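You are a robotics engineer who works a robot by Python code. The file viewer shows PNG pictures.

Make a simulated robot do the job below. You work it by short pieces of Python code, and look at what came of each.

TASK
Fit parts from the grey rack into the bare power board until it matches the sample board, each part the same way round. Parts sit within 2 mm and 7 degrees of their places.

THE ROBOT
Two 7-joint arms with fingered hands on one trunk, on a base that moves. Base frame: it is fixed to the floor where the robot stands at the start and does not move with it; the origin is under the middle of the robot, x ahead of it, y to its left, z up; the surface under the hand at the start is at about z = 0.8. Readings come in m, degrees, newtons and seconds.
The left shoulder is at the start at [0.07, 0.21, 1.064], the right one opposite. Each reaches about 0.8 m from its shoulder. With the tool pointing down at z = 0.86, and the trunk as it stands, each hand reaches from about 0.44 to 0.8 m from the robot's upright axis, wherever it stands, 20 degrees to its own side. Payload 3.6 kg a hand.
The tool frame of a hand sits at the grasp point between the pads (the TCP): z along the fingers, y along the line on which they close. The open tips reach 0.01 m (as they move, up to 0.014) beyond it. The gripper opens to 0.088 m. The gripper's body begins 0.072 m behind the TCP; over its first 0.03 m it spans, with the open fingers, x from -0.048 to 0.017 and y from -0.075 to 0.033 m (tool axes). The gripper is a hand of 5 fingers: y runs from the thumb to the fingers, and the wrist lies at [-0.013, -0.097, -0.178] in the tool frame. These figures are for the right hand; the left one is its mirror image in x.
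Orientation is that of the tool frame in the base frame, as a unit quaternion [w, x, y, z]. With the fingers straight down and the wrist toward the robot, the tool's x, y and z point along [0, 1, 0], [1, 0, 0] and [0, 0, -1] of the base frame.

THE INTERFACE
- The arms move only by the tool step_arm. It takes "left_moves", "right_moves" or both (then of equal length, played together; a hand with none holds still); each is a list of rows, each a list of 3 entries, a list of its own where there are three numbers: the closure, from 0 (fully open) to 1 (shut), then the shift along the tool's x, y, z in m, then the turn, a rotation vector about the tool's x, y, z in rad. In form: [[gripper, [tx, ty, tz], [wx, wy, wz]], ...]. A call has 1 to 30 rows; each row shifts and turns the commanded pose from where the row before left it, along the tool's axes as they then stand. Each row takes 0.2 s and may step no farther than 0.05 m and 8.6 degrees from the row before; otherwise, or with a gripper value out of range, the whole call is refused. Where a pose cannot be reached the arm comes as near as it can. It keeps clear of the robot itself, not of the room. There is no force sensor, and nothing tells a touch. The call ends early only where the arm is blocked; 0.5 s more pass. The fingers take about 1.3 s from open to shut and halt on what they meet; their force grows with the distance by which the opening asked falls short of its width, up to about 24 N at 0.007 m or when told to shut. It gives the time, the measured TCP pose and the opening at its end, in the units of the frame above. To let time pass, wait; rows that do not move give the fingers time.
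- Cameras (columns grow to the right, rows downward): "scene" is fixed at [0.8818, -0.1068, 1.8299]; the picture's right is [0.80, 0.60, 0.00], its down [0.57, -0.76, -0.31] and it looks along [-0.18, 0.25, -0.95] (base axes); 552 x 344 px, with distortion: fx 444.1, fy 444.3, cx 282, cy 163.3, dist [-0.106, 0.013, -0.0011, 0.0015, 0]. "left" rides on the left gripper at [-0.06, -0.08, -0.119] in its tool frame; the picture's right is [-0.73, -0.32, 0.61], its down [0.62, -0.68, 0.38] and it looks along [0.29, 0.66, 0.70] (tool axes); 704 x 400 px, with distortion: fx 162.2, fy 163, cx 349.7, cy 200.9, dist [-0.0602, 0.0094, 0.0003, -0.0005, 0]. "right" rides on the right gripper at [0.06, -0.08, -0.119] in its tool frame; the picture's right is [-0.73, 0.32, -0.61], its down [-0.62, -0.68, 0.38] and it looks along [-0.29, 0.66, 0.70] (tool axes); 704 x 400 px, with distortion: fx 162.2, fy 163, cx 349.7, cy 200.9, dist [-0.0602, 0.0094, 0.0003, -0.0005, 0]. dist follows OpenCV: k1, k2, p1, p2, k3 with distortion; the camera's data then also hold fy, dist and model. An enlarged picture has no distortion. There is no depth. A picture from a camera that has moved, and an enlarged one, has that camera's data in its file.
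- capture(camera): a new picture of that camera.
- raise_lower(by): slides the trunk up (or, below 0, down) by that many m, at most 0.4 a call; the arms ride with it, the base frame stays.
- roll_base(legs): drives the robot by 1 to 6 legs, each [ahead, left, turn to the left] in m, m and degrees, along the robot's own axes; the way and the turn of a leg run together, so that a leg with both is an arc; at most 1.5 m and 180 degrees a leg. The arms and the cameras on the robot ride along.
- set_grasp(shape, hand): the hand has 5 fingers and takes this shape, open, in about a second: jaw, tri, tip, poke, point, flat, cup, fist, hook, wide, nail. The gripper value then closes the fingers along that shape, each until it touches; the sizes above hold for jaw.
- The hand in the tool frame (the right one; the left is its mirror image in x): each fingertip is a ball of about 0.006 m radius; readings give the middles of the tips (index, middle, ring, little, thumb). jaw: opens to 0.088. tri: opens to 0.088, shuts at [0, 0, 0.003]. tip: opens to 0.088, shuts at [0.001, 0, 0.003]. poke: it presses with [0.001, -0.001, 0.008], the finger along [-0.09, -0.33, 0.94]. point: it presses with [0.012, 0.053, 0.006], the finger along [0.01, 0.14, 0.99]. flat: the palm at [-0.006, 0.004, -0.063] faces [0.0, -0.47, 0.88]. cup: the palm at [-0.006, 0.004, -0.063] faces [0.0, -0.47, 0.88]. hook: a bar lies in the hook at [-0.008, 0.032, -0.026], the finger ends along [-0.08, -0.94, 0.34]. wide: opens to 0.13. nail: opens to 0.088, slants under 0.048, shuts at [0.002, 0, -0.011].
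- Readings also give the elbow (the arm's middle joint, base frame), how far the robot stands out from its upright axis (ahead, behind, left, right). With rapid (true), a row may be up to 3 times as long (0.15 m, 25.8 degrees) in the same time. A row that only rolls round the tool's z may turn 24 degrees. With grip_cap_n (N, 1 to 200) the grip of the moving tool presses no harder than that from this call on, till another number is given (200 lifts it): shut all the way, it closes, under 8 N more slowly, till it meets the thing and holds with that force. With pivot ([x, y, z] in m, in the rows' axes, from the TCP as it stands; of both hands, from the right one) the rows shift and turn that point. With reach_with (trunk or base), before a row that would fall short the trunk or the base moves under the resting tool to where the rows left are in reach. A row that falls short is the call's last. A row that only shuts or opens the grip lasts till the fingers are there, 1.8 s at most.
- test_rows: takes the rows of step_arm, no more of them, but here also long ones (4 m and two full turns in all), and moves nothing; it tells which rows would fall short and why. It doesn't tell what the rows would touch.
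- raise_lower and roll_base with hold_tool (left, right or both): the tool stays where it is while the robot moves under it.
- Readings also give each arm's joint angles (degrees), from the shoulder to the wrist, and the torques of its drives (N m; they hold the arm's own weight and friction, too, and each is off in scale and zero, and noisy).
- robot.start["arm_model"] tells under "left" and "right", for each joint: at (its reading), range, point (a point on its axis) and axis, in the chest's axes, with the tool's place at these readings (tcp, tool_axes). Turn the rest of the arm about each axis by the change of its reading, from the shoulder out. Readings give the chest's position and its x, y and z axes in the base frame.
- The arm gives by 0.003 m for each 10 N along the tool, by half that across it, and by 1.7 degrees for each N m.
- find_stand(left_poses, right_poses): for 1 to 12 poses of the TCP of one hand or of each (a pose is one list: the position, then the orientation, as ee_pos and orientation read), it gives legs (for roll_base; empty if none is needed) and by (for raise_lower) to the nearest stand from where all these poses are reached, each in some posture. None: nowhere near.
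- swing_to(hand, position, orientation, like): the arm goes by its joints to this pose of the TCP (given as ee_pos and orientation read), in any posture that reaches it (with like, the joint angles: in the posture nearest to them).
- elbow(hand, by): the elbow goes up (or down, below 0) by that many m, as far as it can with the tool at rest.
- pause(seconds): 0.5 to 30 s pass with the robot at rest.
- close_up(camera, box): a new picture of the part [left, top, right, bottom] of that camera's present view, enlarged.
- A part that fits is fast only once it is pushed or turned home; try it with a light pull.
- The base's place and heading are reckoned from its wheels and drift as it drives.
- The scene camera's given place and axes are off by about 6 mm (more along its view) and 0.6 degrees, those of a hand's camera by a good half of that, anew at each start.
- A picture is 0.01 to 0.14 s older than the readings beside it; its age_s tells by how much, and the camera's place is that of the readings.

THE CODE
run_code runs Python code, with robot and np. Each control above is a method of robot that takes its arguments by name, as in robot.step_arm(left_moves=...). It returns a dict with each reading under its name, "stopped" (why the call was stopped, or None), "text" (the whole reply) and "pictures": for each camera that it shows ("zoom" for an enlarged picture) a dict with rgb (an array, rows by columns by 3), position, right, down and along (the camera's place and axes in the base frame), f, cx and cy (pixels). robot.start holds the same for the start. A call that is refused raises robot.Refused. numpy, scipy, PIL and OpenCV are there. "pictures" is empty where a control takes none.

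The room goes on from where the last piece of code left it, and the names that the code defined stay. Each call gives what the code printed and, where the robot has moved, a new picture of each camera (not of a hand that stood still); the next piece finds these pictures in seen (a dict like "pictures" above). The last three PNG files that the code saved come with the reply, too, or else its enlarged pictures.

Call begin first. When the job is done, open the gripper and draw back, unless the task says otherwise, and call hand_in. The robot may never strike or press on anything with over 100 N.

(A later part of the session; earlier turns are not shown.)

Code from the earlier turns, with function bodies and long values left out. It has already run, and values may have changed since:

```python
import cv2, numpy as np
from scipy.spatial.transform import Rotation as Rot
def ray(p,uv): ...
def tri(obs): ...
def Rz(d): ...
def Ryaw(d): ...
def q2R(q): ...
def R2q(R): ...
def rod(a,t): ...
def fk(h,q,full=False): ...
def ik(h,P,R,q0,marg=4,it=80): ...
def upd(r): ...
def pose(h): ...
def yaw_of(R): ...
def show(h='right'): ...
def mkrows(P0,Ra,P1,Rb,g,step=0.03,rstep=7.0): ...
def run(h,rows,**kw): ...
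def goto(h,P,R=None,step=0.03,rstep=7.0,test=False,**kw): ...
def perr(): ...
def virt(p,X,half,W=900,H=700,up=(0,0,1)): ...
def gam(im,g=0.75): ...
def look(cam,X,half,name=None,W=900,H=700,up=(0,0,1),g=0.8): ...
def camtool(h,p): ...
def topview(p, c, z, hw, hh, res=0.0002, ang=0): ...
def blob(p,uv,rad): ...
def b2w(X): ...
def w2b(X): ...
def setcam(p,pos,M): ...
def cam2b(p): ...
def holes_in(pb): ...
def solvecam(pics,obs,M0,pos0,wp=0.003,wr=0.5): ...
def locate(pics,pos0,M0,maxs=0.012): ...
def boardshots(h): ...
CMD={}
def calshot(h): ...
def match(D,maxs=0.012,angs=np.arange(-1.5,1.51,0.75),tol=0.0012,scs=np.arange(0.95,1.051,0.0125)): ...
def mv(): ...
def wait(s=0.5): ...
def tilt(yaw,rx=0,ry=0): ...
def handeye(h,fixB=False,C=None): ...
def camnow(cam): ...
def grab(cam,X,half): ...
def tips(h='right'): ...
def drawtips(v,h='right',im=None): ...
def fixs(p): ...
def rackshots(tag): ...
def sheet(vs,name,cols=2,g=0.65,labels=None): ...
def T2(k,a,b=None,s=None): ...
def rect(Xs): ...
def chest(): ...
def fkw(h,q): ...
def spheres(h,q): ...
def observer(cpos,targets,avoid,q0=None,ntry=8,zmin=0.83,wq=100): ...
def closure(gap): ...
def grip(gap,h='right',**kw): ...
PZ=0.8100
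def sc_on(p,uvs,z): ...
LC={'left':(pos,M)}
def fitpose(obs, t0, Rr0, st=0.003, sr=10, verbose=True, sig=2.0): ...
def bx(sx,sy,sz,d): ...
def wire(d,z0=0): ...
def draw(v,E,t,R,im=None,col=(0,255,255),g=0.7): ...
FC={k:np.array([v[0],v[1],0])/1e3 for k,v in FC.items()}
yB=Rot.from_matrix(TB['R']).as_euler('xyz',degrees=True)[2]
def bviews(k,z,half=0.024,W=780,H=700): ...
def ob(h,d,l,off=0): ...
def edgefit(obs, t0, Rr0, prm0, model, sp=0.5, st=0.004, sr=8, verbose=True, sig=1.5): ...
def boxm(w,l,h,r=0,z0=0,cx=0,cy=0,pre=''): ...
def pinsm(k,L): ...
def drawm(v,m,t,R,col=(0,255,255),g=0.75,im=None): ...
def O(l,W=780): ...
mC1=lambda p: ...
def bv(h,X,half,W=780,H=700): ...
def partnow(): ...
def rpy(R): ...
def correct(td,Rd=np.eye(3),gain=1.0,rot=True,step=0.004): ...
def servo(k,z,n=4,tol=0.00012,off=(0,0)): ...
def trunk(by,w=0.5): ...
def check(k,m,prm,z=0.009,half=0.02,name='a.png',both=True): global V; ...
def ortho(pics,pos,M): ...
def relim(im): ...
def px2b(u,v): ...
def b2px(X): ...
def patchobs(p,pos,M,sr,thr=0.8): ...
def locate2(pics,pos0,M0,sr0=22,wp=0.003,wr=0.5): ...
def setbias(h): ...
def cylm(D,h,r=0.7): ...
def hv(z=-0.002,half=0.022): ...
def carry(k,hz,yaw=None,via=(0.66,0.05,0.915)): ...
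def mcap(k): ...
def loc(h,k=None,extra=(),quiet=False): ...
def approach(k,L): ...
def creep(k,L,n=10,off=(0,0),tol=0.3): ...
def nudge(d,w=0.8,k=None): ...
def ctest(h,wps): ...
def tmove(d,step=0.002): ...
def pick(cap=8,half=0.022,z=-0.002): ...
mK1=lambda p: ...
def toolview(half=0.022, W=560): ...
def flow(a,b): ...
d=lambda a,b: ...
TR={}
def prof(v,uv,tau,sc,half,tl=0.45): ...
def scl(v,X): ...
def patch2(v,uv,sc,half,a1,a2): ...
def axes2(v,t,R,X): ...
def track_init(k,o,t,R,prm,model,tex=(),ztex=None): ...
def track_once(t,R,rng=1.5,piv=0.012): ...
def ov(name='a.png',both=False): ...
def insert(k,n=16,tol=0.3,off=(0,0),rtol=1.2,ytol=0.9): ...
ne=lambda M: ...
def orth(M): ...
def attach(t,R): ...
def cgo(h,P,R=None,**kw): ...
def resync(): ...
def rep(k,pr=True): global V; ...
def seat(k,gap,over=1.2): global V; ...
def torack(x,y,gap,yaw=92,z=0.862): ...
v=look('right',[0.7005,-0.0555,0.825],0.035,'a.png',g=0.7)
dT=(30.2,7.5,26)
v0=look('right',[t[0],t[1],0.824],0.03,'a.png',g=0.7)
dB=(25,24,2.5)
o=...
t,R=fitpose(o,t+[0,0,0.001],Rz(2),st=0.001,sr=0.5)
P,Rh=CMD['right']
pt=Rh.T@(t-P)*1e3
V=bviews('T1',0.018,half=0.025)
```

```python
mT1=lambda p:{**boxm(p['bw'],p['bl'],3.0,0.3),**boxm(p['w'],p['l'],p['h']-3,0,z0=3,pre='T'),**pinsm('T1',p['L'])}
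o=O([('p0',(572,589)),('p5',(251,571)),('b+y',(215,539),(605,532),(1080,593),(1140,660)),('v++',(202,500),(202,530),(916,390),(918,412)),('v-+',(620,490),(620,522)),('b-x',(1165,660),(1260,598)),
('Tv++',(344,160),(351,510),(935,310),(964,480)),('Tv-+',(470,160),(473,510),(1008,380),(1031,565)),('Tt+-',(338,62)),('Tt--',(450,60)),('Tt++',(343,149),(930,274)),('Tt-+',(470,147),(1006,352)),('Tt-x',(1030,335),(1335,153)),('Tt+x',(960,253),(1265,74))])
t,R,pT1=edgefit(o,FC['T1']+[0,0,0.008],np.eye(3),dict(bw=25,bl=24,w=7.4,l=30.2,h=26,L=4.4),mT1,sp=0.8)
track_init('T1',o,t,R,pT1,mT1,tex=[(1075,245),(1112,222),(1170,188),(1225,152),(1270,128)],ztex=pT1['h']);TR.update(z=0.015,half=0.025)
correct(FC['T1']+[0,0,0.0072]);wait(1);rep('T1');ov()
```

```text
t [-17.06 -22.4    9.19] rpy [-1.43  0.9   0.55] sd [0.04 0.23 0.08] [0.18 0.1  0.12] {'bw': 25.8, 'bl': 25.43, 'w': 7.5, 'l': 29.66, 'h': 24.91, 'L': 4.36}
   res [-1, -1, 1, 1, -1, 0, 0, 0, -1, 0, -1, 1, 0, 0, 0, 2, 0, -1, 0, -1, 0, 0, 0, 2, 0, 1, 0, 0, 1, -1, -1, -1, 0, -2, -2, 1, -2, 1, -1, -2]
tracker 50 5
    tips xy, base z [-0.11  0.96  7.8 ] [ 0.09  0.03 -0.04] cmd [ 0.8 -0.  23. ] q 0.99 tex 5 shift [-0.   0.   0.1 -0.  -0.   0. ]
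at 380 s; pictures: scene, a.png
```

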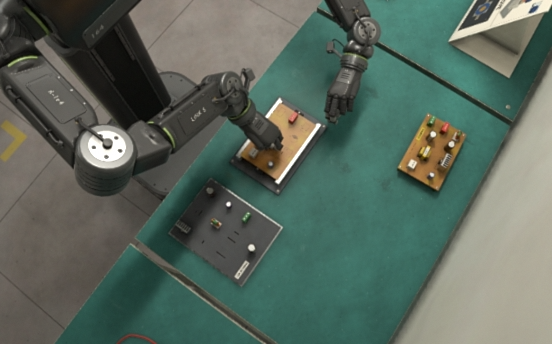

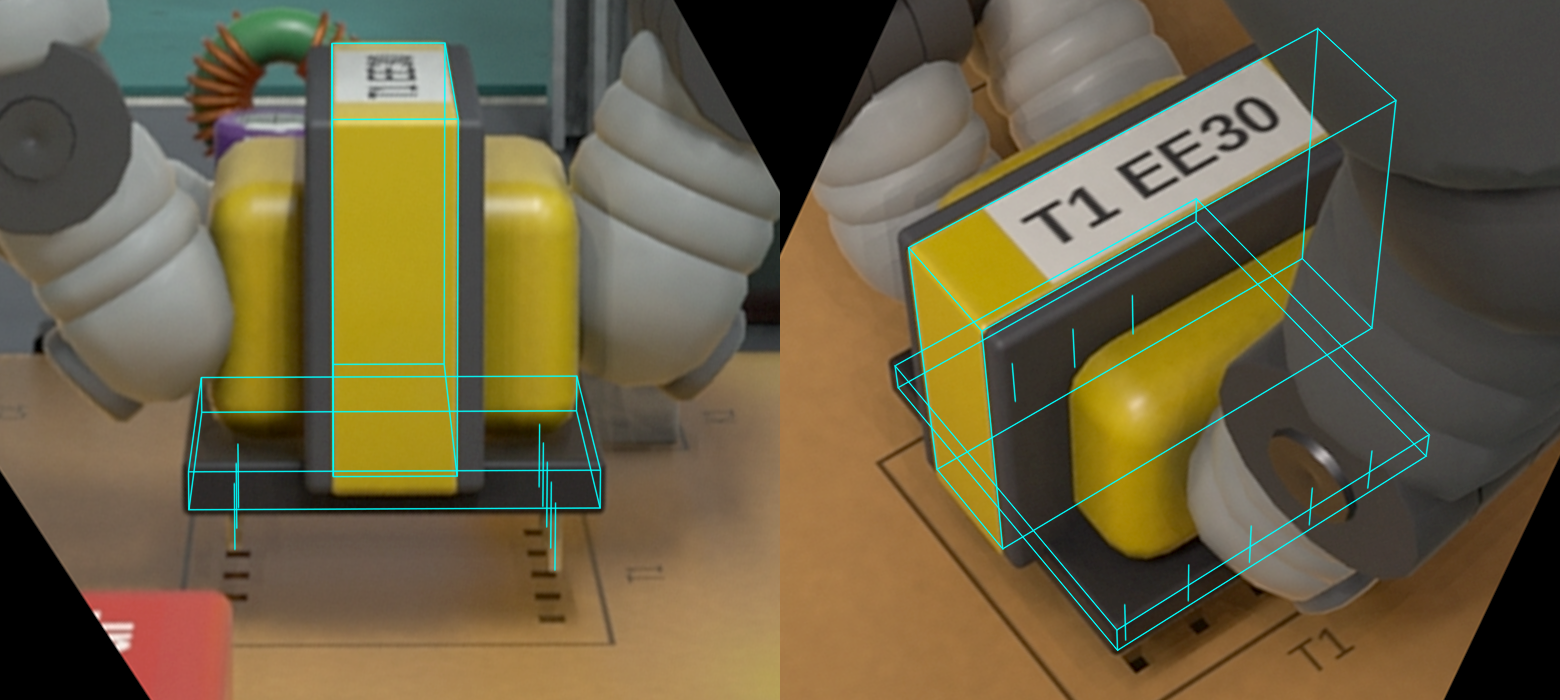

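```python
def inpart(h,uvs,z):
    t,R=partnow();v=V[h];c=R.T@(v['position']-t);d=ray(v,np.array(uvs,float)-([780,0] if h=='right' else [0,0]))@R;return np.round((c+d*((z/1e3-c[2])/d[:,2])[:,None])*1e3,2)
print(inpart('right',[(990,215),(1048,280),(1268,63),(1326,130)],pT1['h']))
```

```text
[[  3.01   9.74  24.91]
 [ -2.95   9.8   24.91]
 [  3.18 -10.57  24.91]
 [ -3.21  -9.96  24.91]]
at 380 s; pictures: none, as the robot has not moved
```

```python
insert('T1',off=(0,0.12),ytol=0.7,rtol=1.0);ov()
```

```text
tips xy, base z [-0.11  0.96  7.8 ] [ 0.09  0.03 -0.04] cmd [ 0.8 -0.  23. ] q 0.99 tex 5 shift [0. 0. 0. 0. 0. 0.]
[ 0.05 -0.42 -1.67]    tips xy, base z [-0.02 -0.04  6.39] [ 0.11 -0.03  0.77] cmd [ 0.9 -0.4 21.4] q 0.99 tex 5 shift [-0.2 -0.2  0.1  0.  -0.1  0.8]
rot    tips xy, base z [0.14 0.28 5.58] [0.08 0.05 0.28] cmd [ 0.9 -0.3 20.9] q 0.99 tex 5 shift [0. 0. 0. 0. 0. 0.]
[-0.07 -0.08 -0.34]    tips xy, base z [0.16 0.21 5.57] [-0.    0.04  0.27] cmd [ 0.8 -0.4 20.6] q 0.99 tex 5 shift [-0.  -0.  -0.  -0.1 -0.  -0. ]
[-0.08 -0.04 -0.34]    tips xy, base z [0.23 0.8  5.11] [ 0.94 -0.99 -2.3 ] cmd [ 0.7 -0.4 20.3] q 0.99 tex 5 shift [-0.2  0.3 -0.5  0.9 -1.  -2.6]
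rot    tips xy, base z [ 0.33 -0.73  5.45] [0.27 0.24 2.36] cmd [ 0.9 -0.6 20.9] q 0.99 tex 5 shift [ 0.2 -0.6  0.   0.5  0.4  2.5]
rot    tips xy, base z [-0.67  1.28  5.7 ] [0.25 0.38 0.29] cmd [ 0.6  0.1 21.2] q 0.99 tex 5 shift [0.  0.  0.  0.  0.1 0.1]
[ 0.34 -0.58 -0.42]    tips xy, base z [ 0.69 -0.41  6.  ] [-0.67  0.03 -1.23] cmd [ 0.9 -0.4 20.8] q 0.99 tex 5 shift [-0.2 -0.1  0.1 -0.9 -0.4 -1.5]
rot    tips xy, base z [-0.73 -0.73  6.27] [ 0.01 -0.11 -0.14] cmd [ 0.4 -0.2 20.7] q 0.99 tex 5 shift [0. 0. 0. 0. 0. 0.]
[ 0.37  0.43 -0.75]    tips xy, base z [0.28 0.17 5.44] [ 0.02 -0.08 -0.14] cmd [ 0.7  0.2 19.9] q 0.99 tex 5 shift [0. 0. 0. 0. 0. 0.]
[-0.14 -0.03 -0.26]    tips xy, base z [0.2  0.29 5.03] [ 0.1  -0.21  1.32] cmd [ 0.6  0.2 19.6] q 0.98 tex 5 shift [ 0.1 -0.   0.   0.1 -0.1  1.5]
rot    tips xy, base z [0.34 0.57 5.18] [ 0.05 -0.16 -0.18] cmd [ 0.5  0.1 20.3] q 0.99 tex 5 shift [0. 0. 0. 0. 0. 0.]
[-0.17 -0.23 -0.1 ]    tips xy, base z [0.38 0.55 5.21] [ 0.03 -0.16 -0.19] cmd [ 0.3 -0.2 20.2] q 0.99 tex 5 shift [0. 0. 0. 0. 0. 0.]
[-0.19 -0.22 -0.12]    tips xy, base z [-0.84  0.11  4.75] [ 0.11 -0.08 -0.14] cmd [ 0.1 -0.4 20.1] q 0.99 tex 5 shift [0.  0.  0.  0.  0.1 0. ]
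[0.42 0.01 0.16]    tips xy, base z [-0.07 -0.45  4.93] [ 0.02 -0.11 -0.25] cmd [ 0.5 -0.4 20.3] q 0.97 tex 5 shift [-0.  -0.  -0.  -0.1 -0.1 -0.1]
[0.03 0.29 0.05]    tips xy, base z [-0.09 -0.45  4.9 ] [ 0.02 -0.12 -0.25] cmd [ 0.6 -0.1 20.3] q 0.97 tex 5 shift [0. 0. 0. 0. 0. 0.]
[0.05 0.28 0.07]    tips xy, base z [-0.45  0.7   5.07] [ 0.02 -0.13 -0.24] cmd [ 0.6  0.2 20.4] q 0.99 tex 5 shift [0. 0. 0. 0. 0. 0.]
not in
at 402 s; pictures: scene, a.png
```

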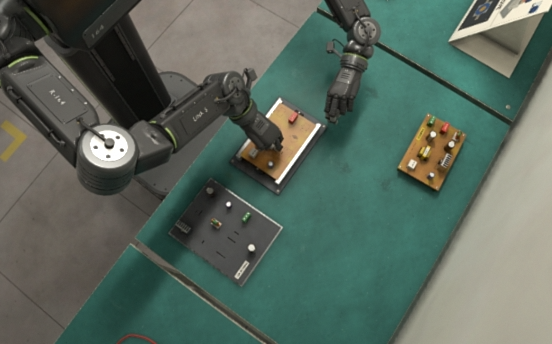

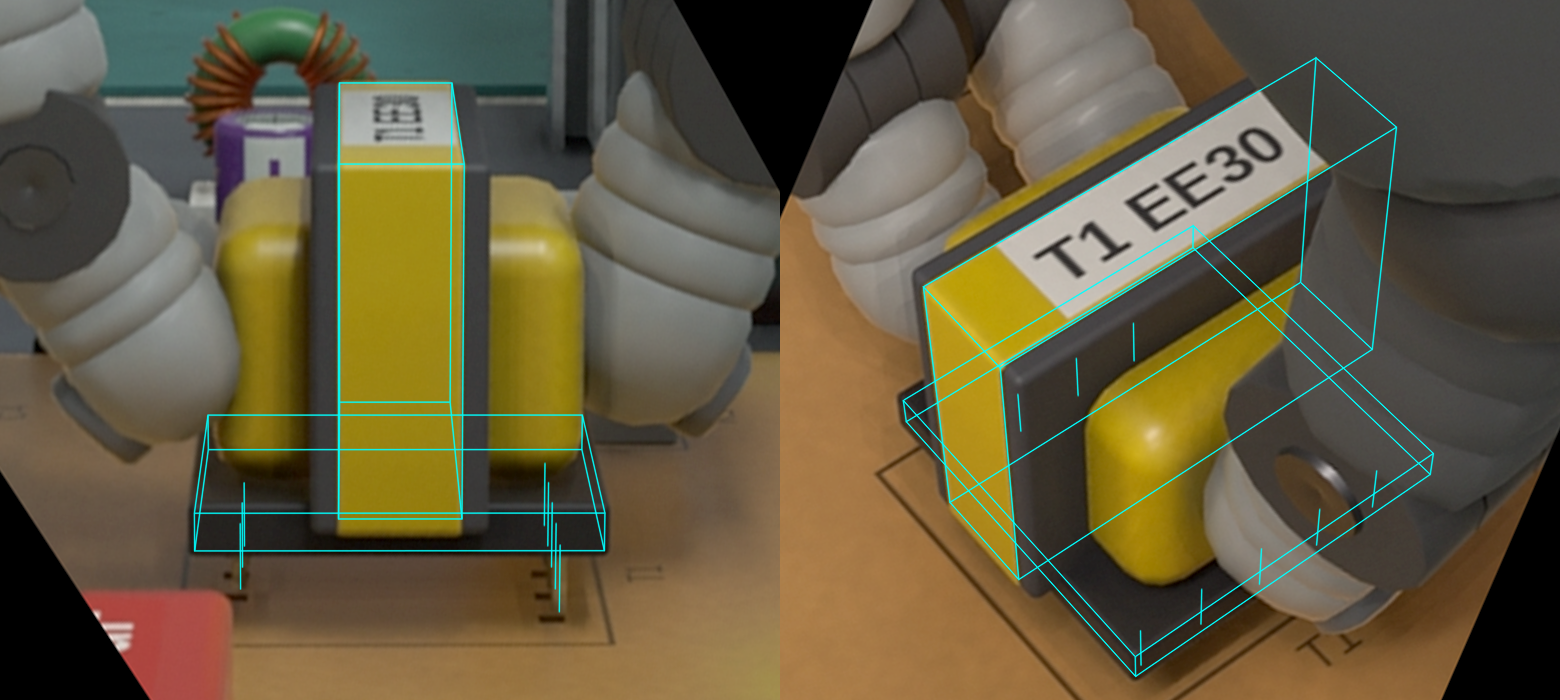

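```python
def insert(k,n=16,tol=0.33,off=(0,0),rtol=1.6,ytol=1.2):
    L=TR['prm']['L'];e=rep(k)
    for i in range(n):
        t,R=partnow();ex=e[:2]-off;tip=e[2]-L;a=rpy(R)
        if tip<-0.7: print('IN');return True
        if max(abs(a[0]),abs(a[1]))>rtol or abs(a[2])>ytol:
            Rd=Rot.from_rotvec(Rot.from_matrix(R).as_rotvec()*0.3).as_matrix()
            correct(FC[k]+[off[0]/1e3,off[1]/1e3,(L+1.2)/1e3],Rd,gain=0.5);wait(0.8);print('rot',end='');e=rep(k);continue
        if np.abs(ex).max()<tol and tip<1.5:
            dz=max(tip,0)+1.3;e=nudge((-0.4*ex[0],-0.4*ex[1],-dz),k=k)
            if e[2]-L<-0.7: print('IN');return True
            if np.abs(e[:2]-off).max()<0.5:
                e=nudge((0,0,-0.8),k=k);dz+=0.8
                if e[2]-L<-0.7: print('IN');return True
            ex=e[:2]-off;e=nudge((-0.3*ex[0],-0.3*ex[1],dz-max(tip,0)+0.7),k=k)
        else: e=nudge((-0.4*ex[0],-0.4*ex[1],-0.6*(tip-0.7)),k=k)
    print('not in');return False
insert('T1',off=(0,0.12));ov()
```

```text
tips xy, base z [-0.45  0.7   5.07] [ 0.02 -0.13 -0.24] cmd [ 0.6  0.2 20.4] q 0.99 tex 5 shift [0. 0. 0. 0. 0. 0.]
[ 0.18 -0.23 -0.01]    tips xy, base z [-0.43  0.68  5.09] [ 0.02 -0.12 -0.24] cmd [ 0.8 -0.  20.4] q 0.99 tex 5 shift [0. 0. 0. 0. 0. 0.]
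[ 0.17 -0.22 -0.02]    tips xy, base z [0.41 0.55 5.22] [ 0.33 -0.12 -1.03] cmd [ 1.  -0.3 20.3] q 0.99 tex 5 shift [ 0.   0.3 -0.1  0.3  0.  -0.8]
[-0.16 -0.17 -0.09]    tips xy, base z [ 0.03 -0.56  4.94] [ 0.4  -0.14 -1.05] cmd [ 0.8 -0.4 20.3] q 0.99 tex 5 shift [ 0.   0.   0.   0.1 -0.  -0. ]
[-0.01  0.27  0.08]    tips xy, base z [-0.13  0.28  5.01] [ 0.11  0.35 -0.36] cmd [ 0.8 -0.2 20.3] q 0.98 tex 5 shift [ 0.4 -0.2 -0.1 -0.3  0.5  0.7]
[ 0.05 -0.06 -1.95]    tips xy, base z [-0.42 -0.06  3.16] [ 0.05  0.38 -0.08] cmd [ 0.8 -0.2 18.4] q 0.99 tex 5 shift [ 0.1 -0.1 -0.  -0.   0.   0.2]
IN
at 409 s; pictures: scene, a.png
```

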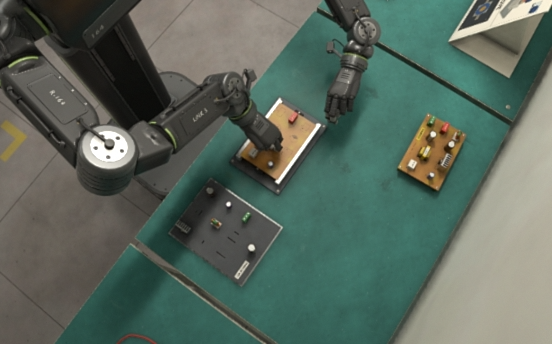

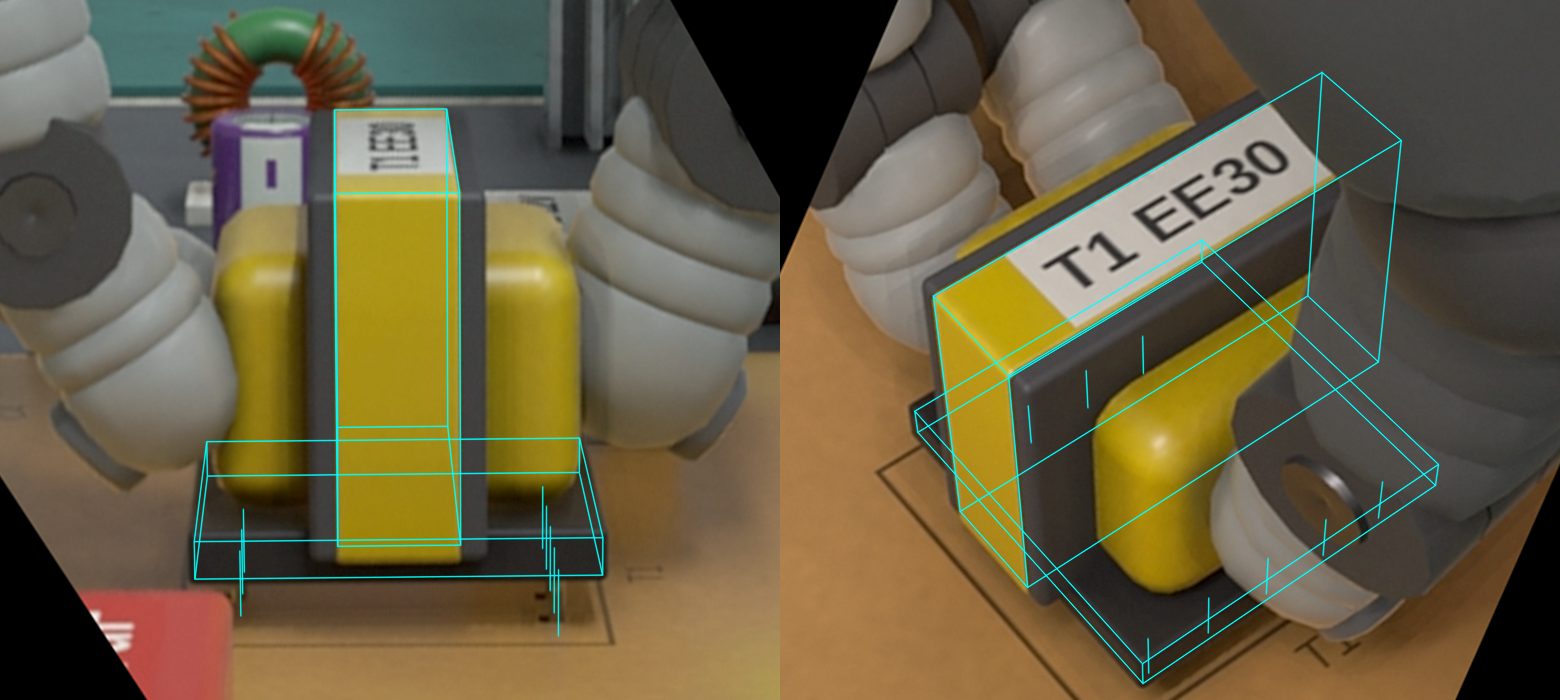

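```python
seat('T1',0.031,1.2)
```

```text
tips xy, base z [-0.42 -0.06  3.16] [ 0.05  0.38 -0.08] cmd [ 0.8 -0.2 18.4] q 0.99 tex 5 shift [0. 0. 0. 0. 0. 0.]
[ 0.13  0.02 -1.45]    tips xy, base z [ 0.33 -0.22  2.36] [ 0.63  0.48 -0.05] cmd [ 1.  -0.2 16.9] q 0.98 tex 5 shift [ 0.   0.1 -0.   0.6  0.1  0. ]
[-0.1   0.07 -1.45]    tips xy, base z [ 0.36 -0.05  1.48] [ 0.19  0.58 -0.01] cmd [ 0.9 -0.1 15.5] q 0.99 tex 5 shift [ 0.  -0.   0.  -0.5  0.1  0.1]
[-0.11  0.02 -1.45]    tips xy, base z [-0.13  0.21  0.08] [-0.08  0.1  -1.14] cmd [ 0.8 -0.1 14. ] q 0.99 tex 5 shift [-0.1  0.3  0.2 -0.3 -0.5 -1.2]
left n 46 rms 0.11 dpos [1.36 0.46 1.41] drot [ 0.07  0.01 -0.06]
right n 44 rms 0.13 dpos [-1.42  0.39  0.99] drot [ 0.27 -0.03  0.15]
at 417 s; pictures: scene, right, a.png
```

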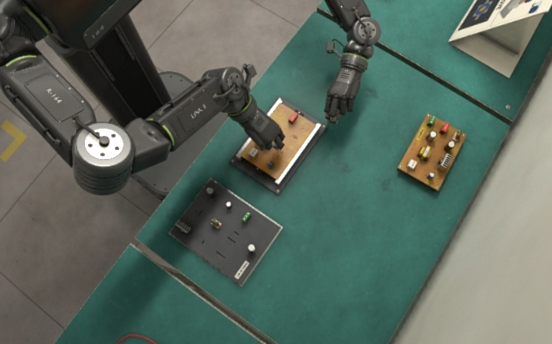

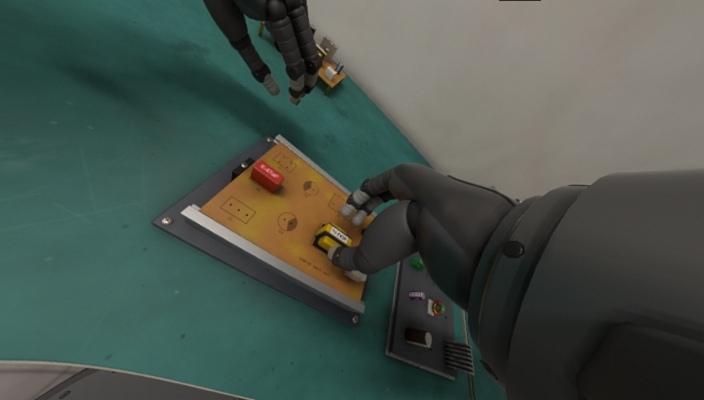

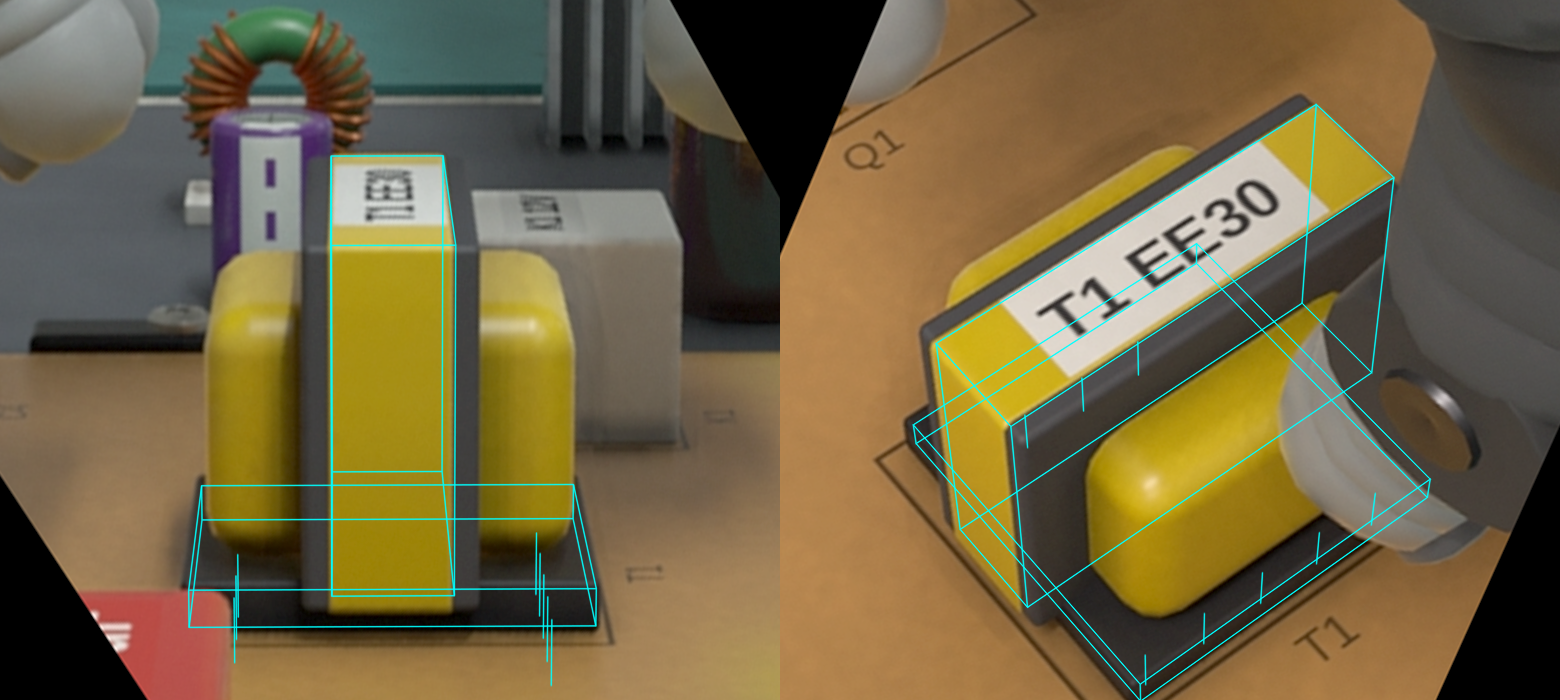

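```python
TR.clear()
torack(0.5986,-0.1099,0.027,z=0.872)
cgo('left',CMD['left'][0]+[0.066,0,-0.008]);wait(1);loc('left');setbias('left');print(LC['left'][0])
v=look('right',[0.5986,-0.1099,0.83],0.04,'a.png',g=0.7)
```

```text
err mm [ 0.3 -1.2  0. ] deg [ 0.23 -0.11  0.06]
left n 38 rms 0.18 dpos [ 1.98 -1.52  3.07] drot [ 0.15 -0.   -0.08]
[0.05389235 0.22756119 0.06788142]
at 428 s; pictures: scene, right, left, a.png
```

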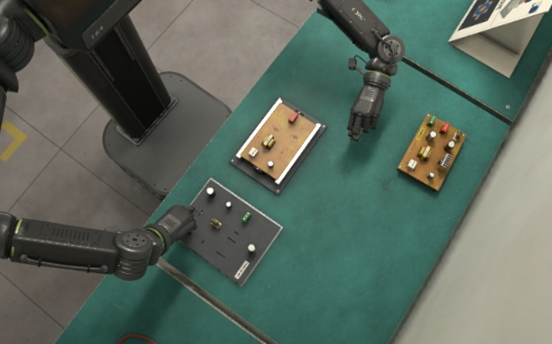

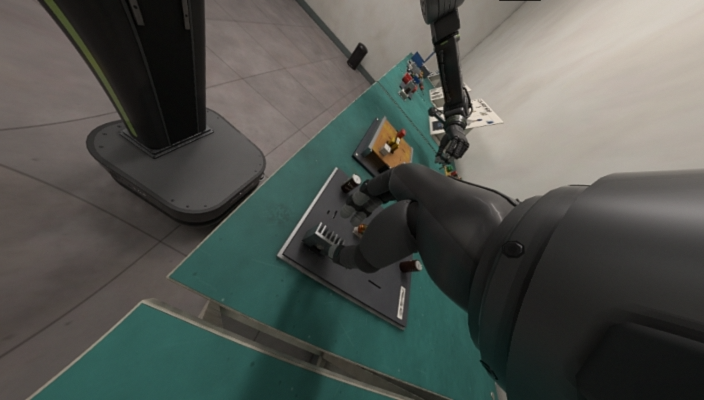

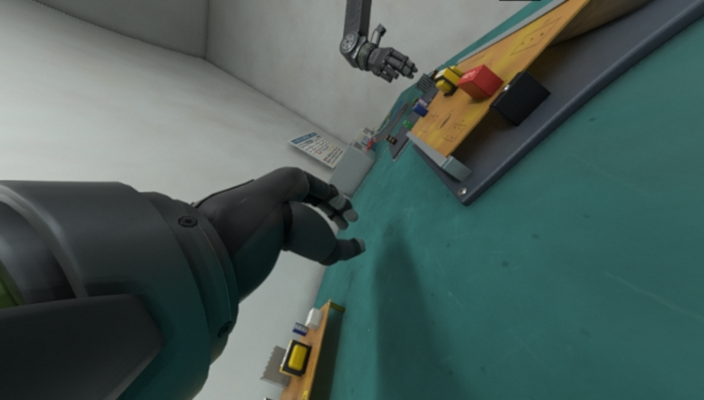

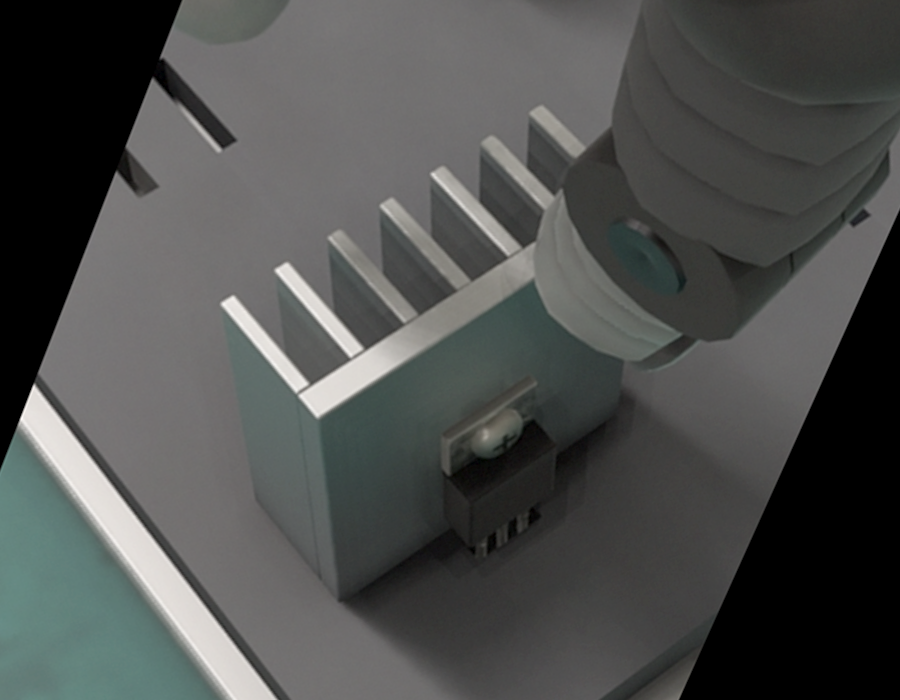

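```python
dQ=(34,14,34)
o=[(v,bx(*s,dQ),uv) for s,uv in [((-1,1,1),(221,302)),((1,1,1),(543,105)),((-1,-1,1),(318,419)),((-1,-1,0),(340,602)),((-1,1,0),(255,498)),((1,-1,0),(618,413))]]
t,R=fitpose(o,np.array([0.5986,-0.1099,PZ]),Rz(2),st=0.001,sr=1)
cgo('right',[t[0],t[1]+0.0003,0.853],92,step=0.008);cgo('right',[t[0],t[1]+0.0003,t[2]+0.030],92,step=0.004);wait(1);perr()
v0=look('right',[t[0],t[1],0.832],0.033,'a.png',g=0.7)
```

```text
t [ 598.04 -108.96  809.66] rpy [-0.82  0.43  1.69] sd [0.2  0.26 0.53] [0.28 0.24 0.28] res [[-1, 0], [0, 0], [1, 0], [-1, 1], [-1, -1], [2, -1]]
   err mm [ 0.66 -0.34  0.84] deg [ 0.23 -0.11  0.06]
at 432 s; pictures: scene, right, a.png
```

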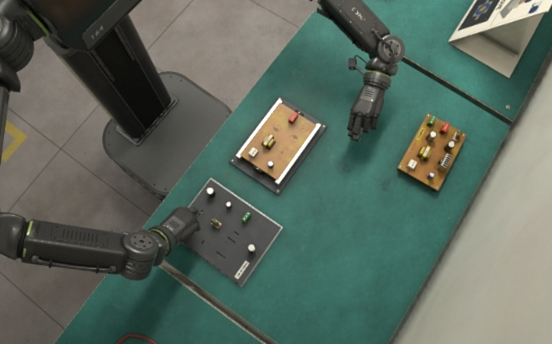

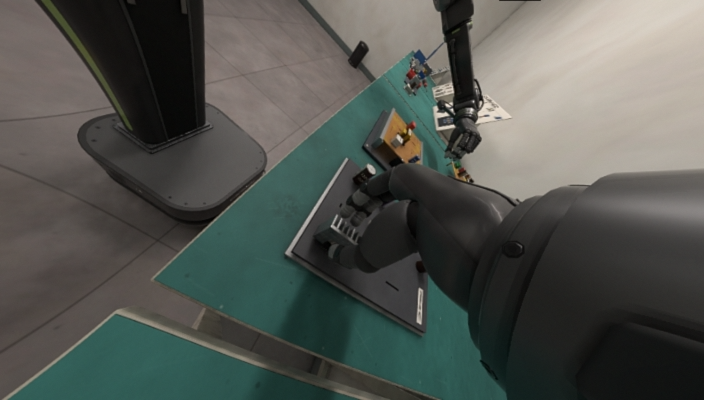

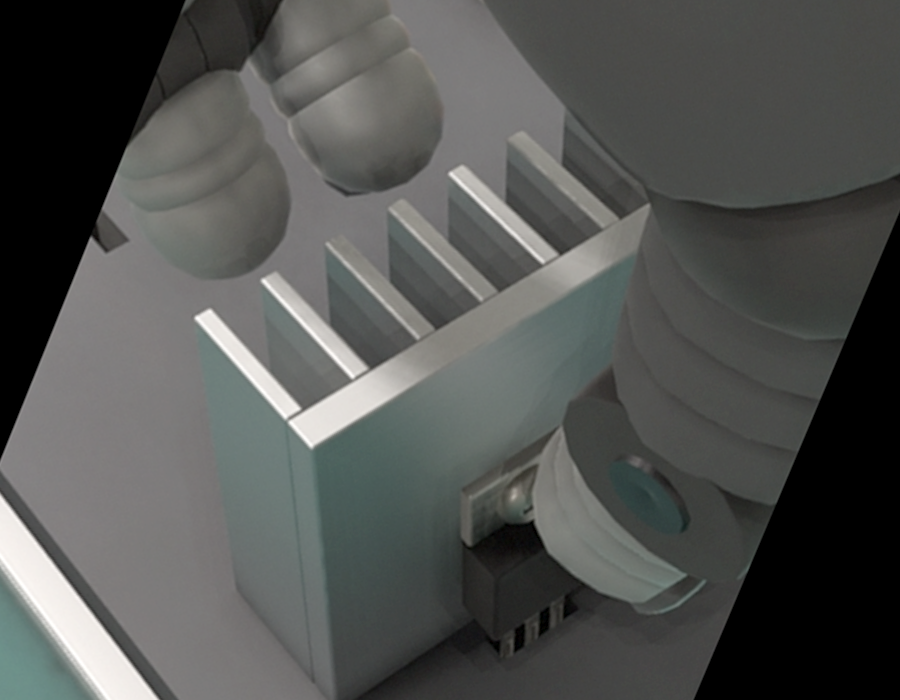

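```python
o=[(v0,bx(*s,dQ),uv) for s,uv in [((-1,1,1),(193,317)),((-1,-1,1),(312,450)),((-1,1,0),(237,592)),((-1,-1,0),(338,705))]]
t,R=fitpose(o,t,Rz(2),st=0.001,sr=0.5)
P,Rh=CMD['right'];pt=Rh.T@(t-P)*1e3;print('part in tool',np.round(pt,2))
tmove((np.clip(pt[0],-2,2),np.clip(pt[1]+0.2,-2,2),np.clip(pt[2]-29.5,-2,2)));wait(0.8);pick(10,half=0.03,z=-0.008)
```

```text
t [ 597.89 -110.11  808.66] rpy [-0.86  0.08  2.2 ] sd [0.21 0.39 0.67] [0.26 0.23 0.38] res [[0, 1], [1, 0], [-1, -5], [1, 3]]
part in tool [ 0.19 -1.45 31.  ]
[[0.0075, 0.0101, 0.0036], [-0.0079, 0.0097, 0.0028], [-0.0213, -0.0054, -0.0545], [-0.0309, -0.0061, -0.0583], [0.0002, -0.011, 0.0023]] 0.0101
[[0.0075, 0.0101, 0.0036], [-0.0079, 0.0097, 0.0028], [-0.021, -0.0044, -0.0552], [-0.0317, -0.0046, -0.0583], [0.0002, -0.011, 0.0023]] 0.0101
at 439 s; pictures: scene, right, a.png
```

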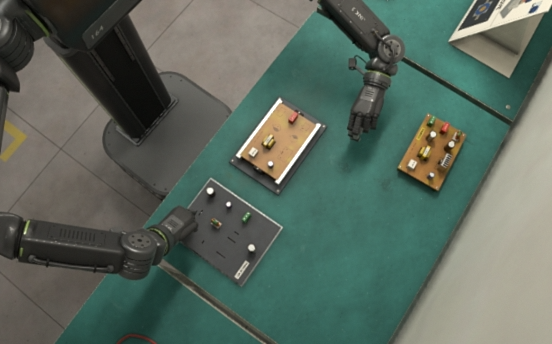

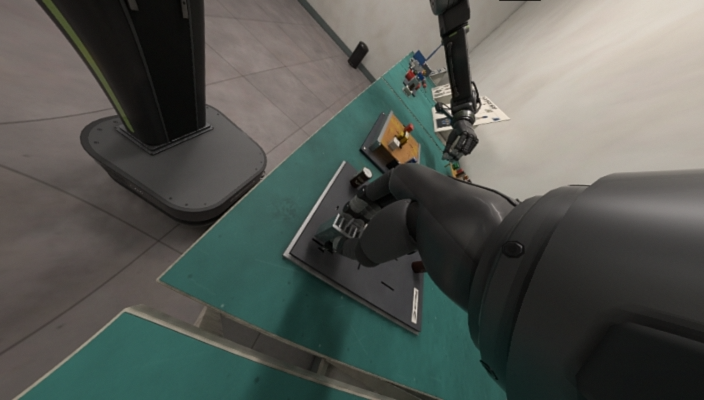

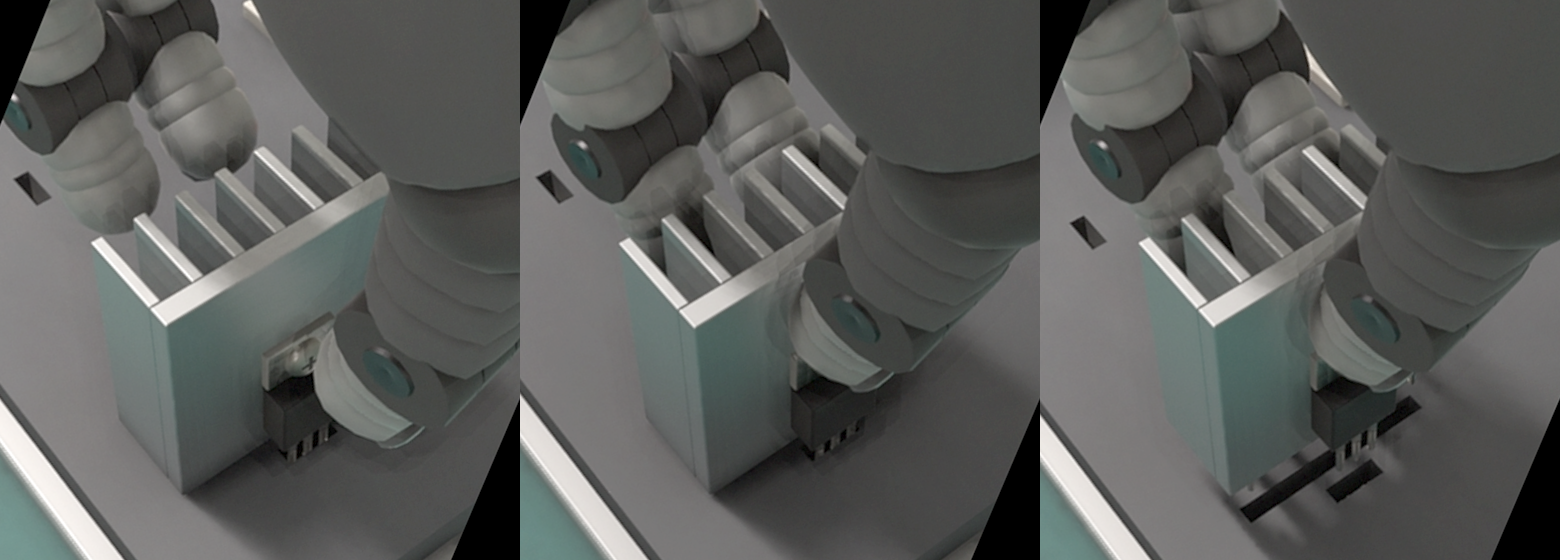

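```python
def carry(k,hz,yaw=None,via=(0.66,0.05),dx=0,zc=0.92):
    yaw=yB if yaw is None else yaw
    P,R=CMD['right'];cgo('right',[P[0],P[1],zc],step=0.012)
    X=b2w(FC[k]+[dx,0,0])[0];y0=yaw_of(R)
    cgo('right',[via[0],via[1],zc+0.005],(y0+yaw)/2,step=0.02,rstep=5);cgo('right',[X[0],X[1],zc],yaw,step=0.02,rstep=5);cgo('right',X+[0,0,hz],yaw,step=0.01);wait(1.0);perr();show()
carry('Q1',0.040,dx=0.003)
V=bviews('Q1',0.022,half=0.03);sheet([V['left'],V['right']],'a.png',g=0.65)
```

```text
err mm [-1.26  2.12  3.14] deg [ 0.   -0.16 -0.07]
right P [0.6807 0.1741 0.8733] yaw 1.78 z [ 0.001  0.001 -1.   ] gap 0.0092 q [85.8, 12.9, -110.9, 92.7, 44.1, -66.7, 95.5] t 449.1
left n 38 rms 0.20 dpos [ 2.23 -0.33  2.64] drot [ 0.07 -0.   -0.08]
right n 47 rms 0.18 dpos [-1.23  0.68  1.46] drot [ 0.1  -0.22  0.06]
at 449 s; pictures: scene, right, a.png
```

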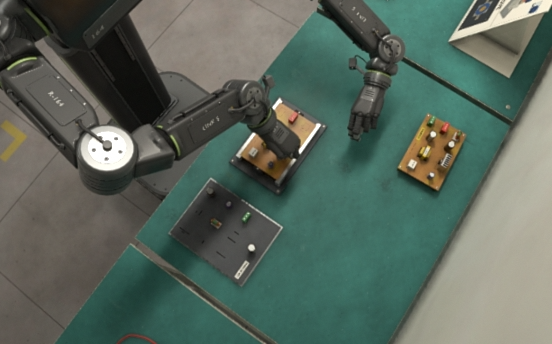

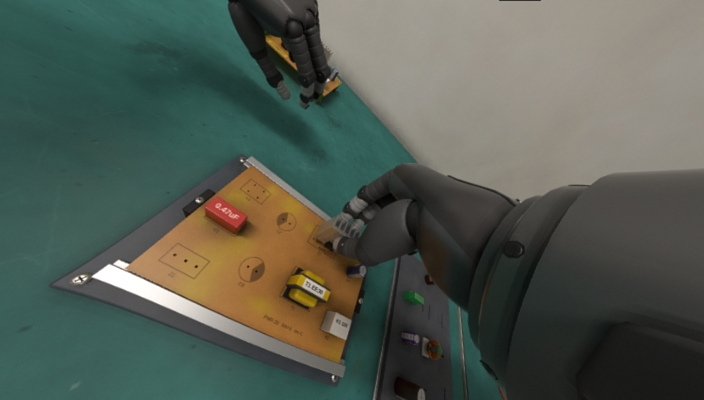

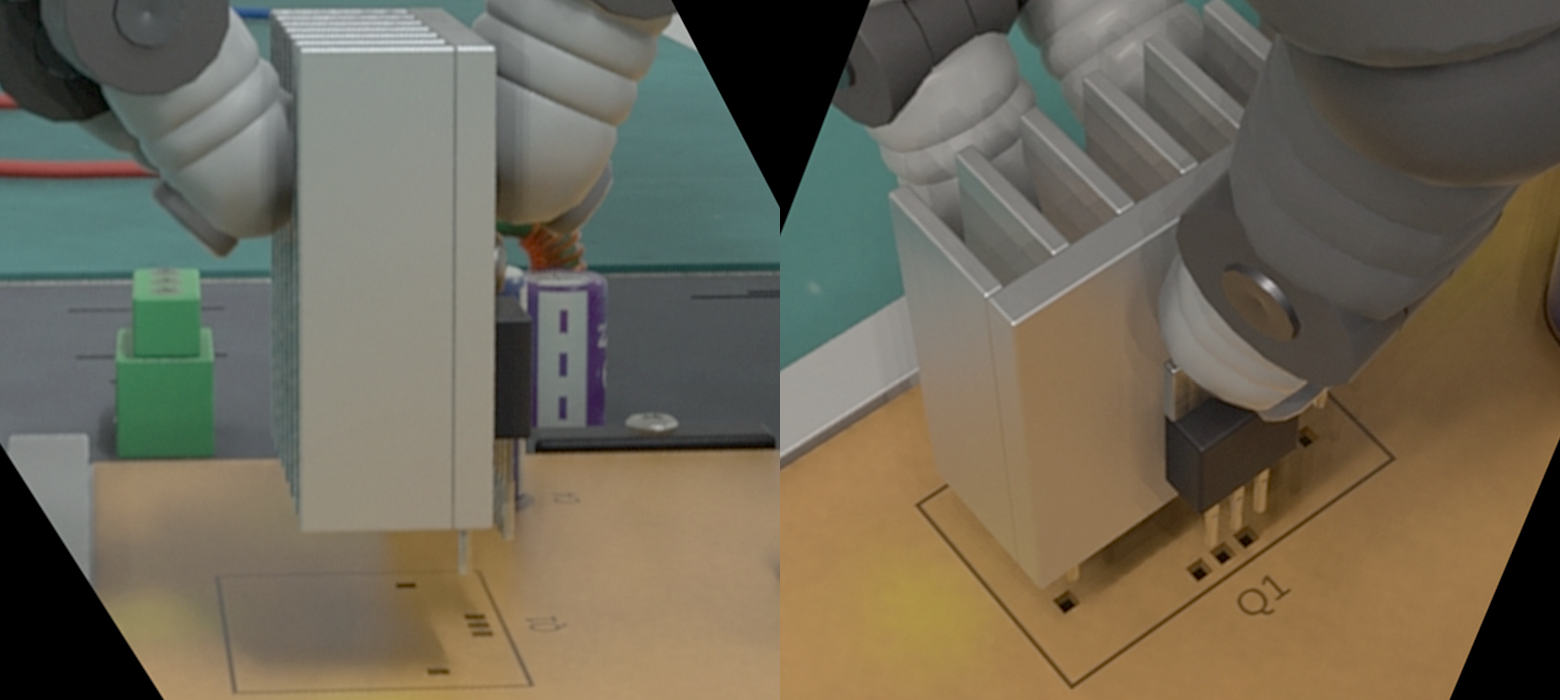

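```python
mQ1=lambda p:{**boxm(p['w'],p['l'],p['h'],0,cx=p['cx']),**pinsm('Q1',p['L'])}
o=O([('p0',(464,573),(1073,580)),('p1',(509,539),(1213,544)),('p2',(1237,528)),('p3',(1260,511)),('p4',(1320,405)),('v-+',(496,70),(493,515)),('v++',(300,70),(301,520),(897,240),(938,460)),('b+y',(315,530),(480,528),(960,500),(1030,576)),
('t-+',(495,47),(1013,325)),('t++',(299,49),(890,196)),('t--',(442,9)),('t+-',(270,11)),('b-x',(1060,574),(1165,506)),('t-x',(1040,308),(1170,223))])
t,R,pQ1=edgefit(o,FC['Q1']+[0,0,0.01],np.eye(3),dict(w=14,l=34,h=34,cx=3,L=4.4),mQ1,sp=0.6)
o+=O([('t+y',(905,213),(1000,312)),('t+y',(320,49),(480,47))])[:0]
track_init('Q1',o,t,R,pQ1,mQ1,tex=[(1000,300),(1060,248),(1123,207),(1188,165),(968,155)],ztex=pQ1['h']);TR.update(z=0.020,half=0.03)
correct(FC['Q1']+[0,0,0.0072]);wait(1);rep('Q1');ov()
```

```text
t [ 29.99 -21.59  12.  ] rpy [-0.19  0.08  0.41] sd [0.06 0.07 0.08] [0.13 0.13 0.15] {'w': 13.8, 'l': 33.78, 'h': 34.77, 'cx': 3.06, 'L': 4.5}
   res [4, 1, 1, -2, 0, 0, -1, 0, -1, -1, 0, -1, 0, 1, -1, 0, 0, 2, 0, -3, -1, 1, 2, 0, 0, 0, 0, 0, 1, 0, -1, -2, 0, 0, 1, 0, -3, 2, 0, -2]
tracker 30 5
    tips xy, base z [-0.38 -0.14  6.25] [-0.25  0.17 -0.04] cmd [ 5.  -0.5 35.2] q 0.98 tex 5 shift [ 0.   0.  -0.  -0.   0.   0.1]
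at 451 s; pictures: scene, right, a.png
```

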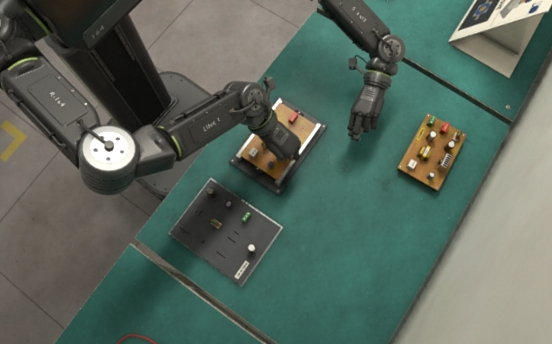

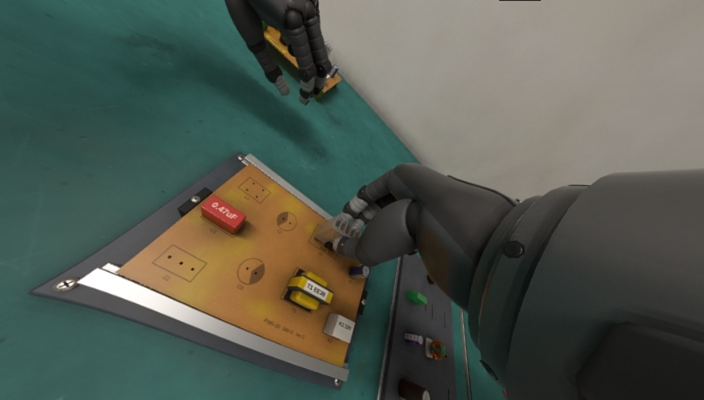

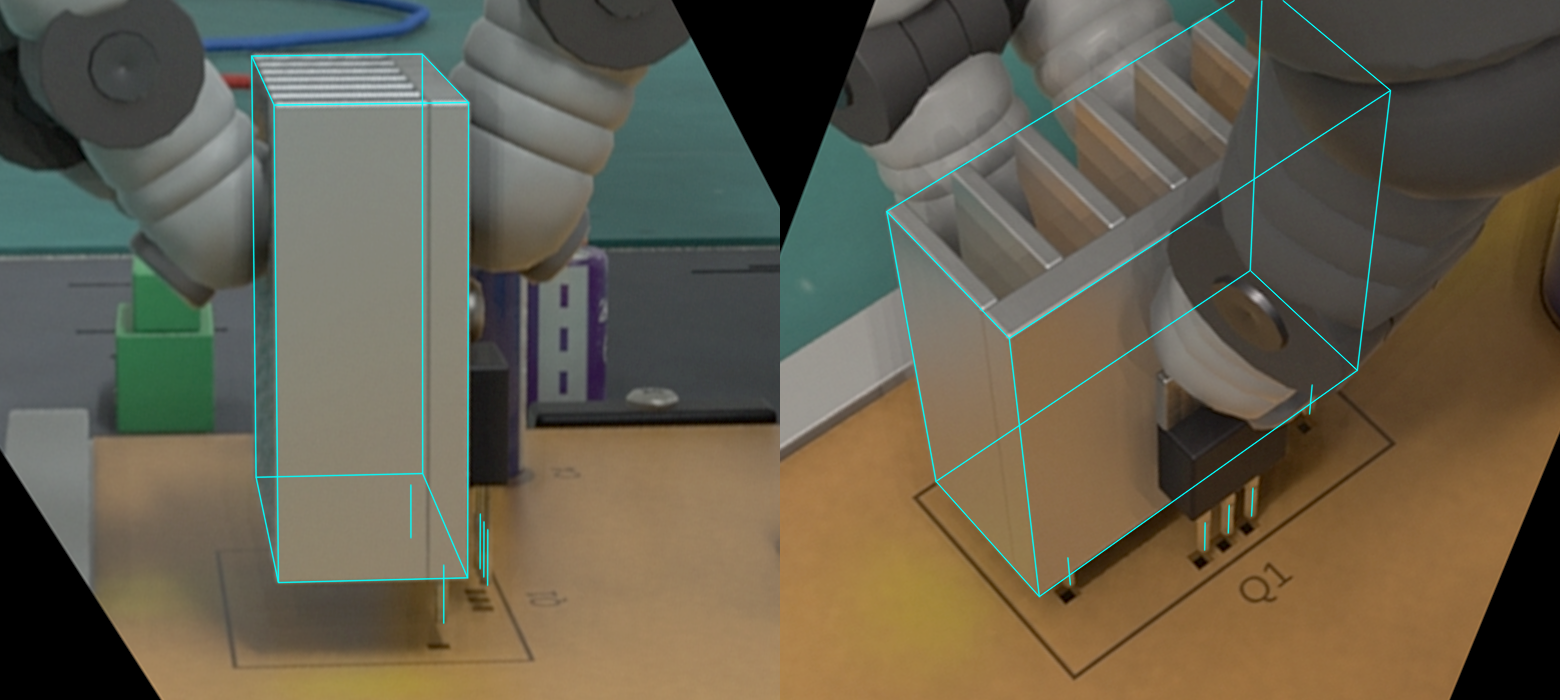

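```python
insert('Q1',ytol=1.0);ov()
```

```text
tips xy, base z [-0.37 -0.14  6.24] [-0.25  0.17 -0.04] cmd [ 5.  -0.5 35.2] q 0.98 tex 5 shift [0. 0. 0. 0. 0. 0.]
[ 0.15  0.05 -0.63]    tips xy, base z [0.19 0.2  5.75] [-0.25  0.16 -0.03] cmd [ 5.1 -0.5 34.6] q 0.97 tex 5 shift [0. 0. 0. 0. 0. 0.]
[-0.08 -0.08 -2.55]    tips xy, base z [-0.21 -0.2   3.34] [-0.22  0.19  0.02] cmd [ 5.  -0.6 32. ] q 0.96 tex 5 shift [ 0.  -0.   0.1 -0.  -0.   0.1]
IN
at 454 s; pictures: scene, right, a.png
```

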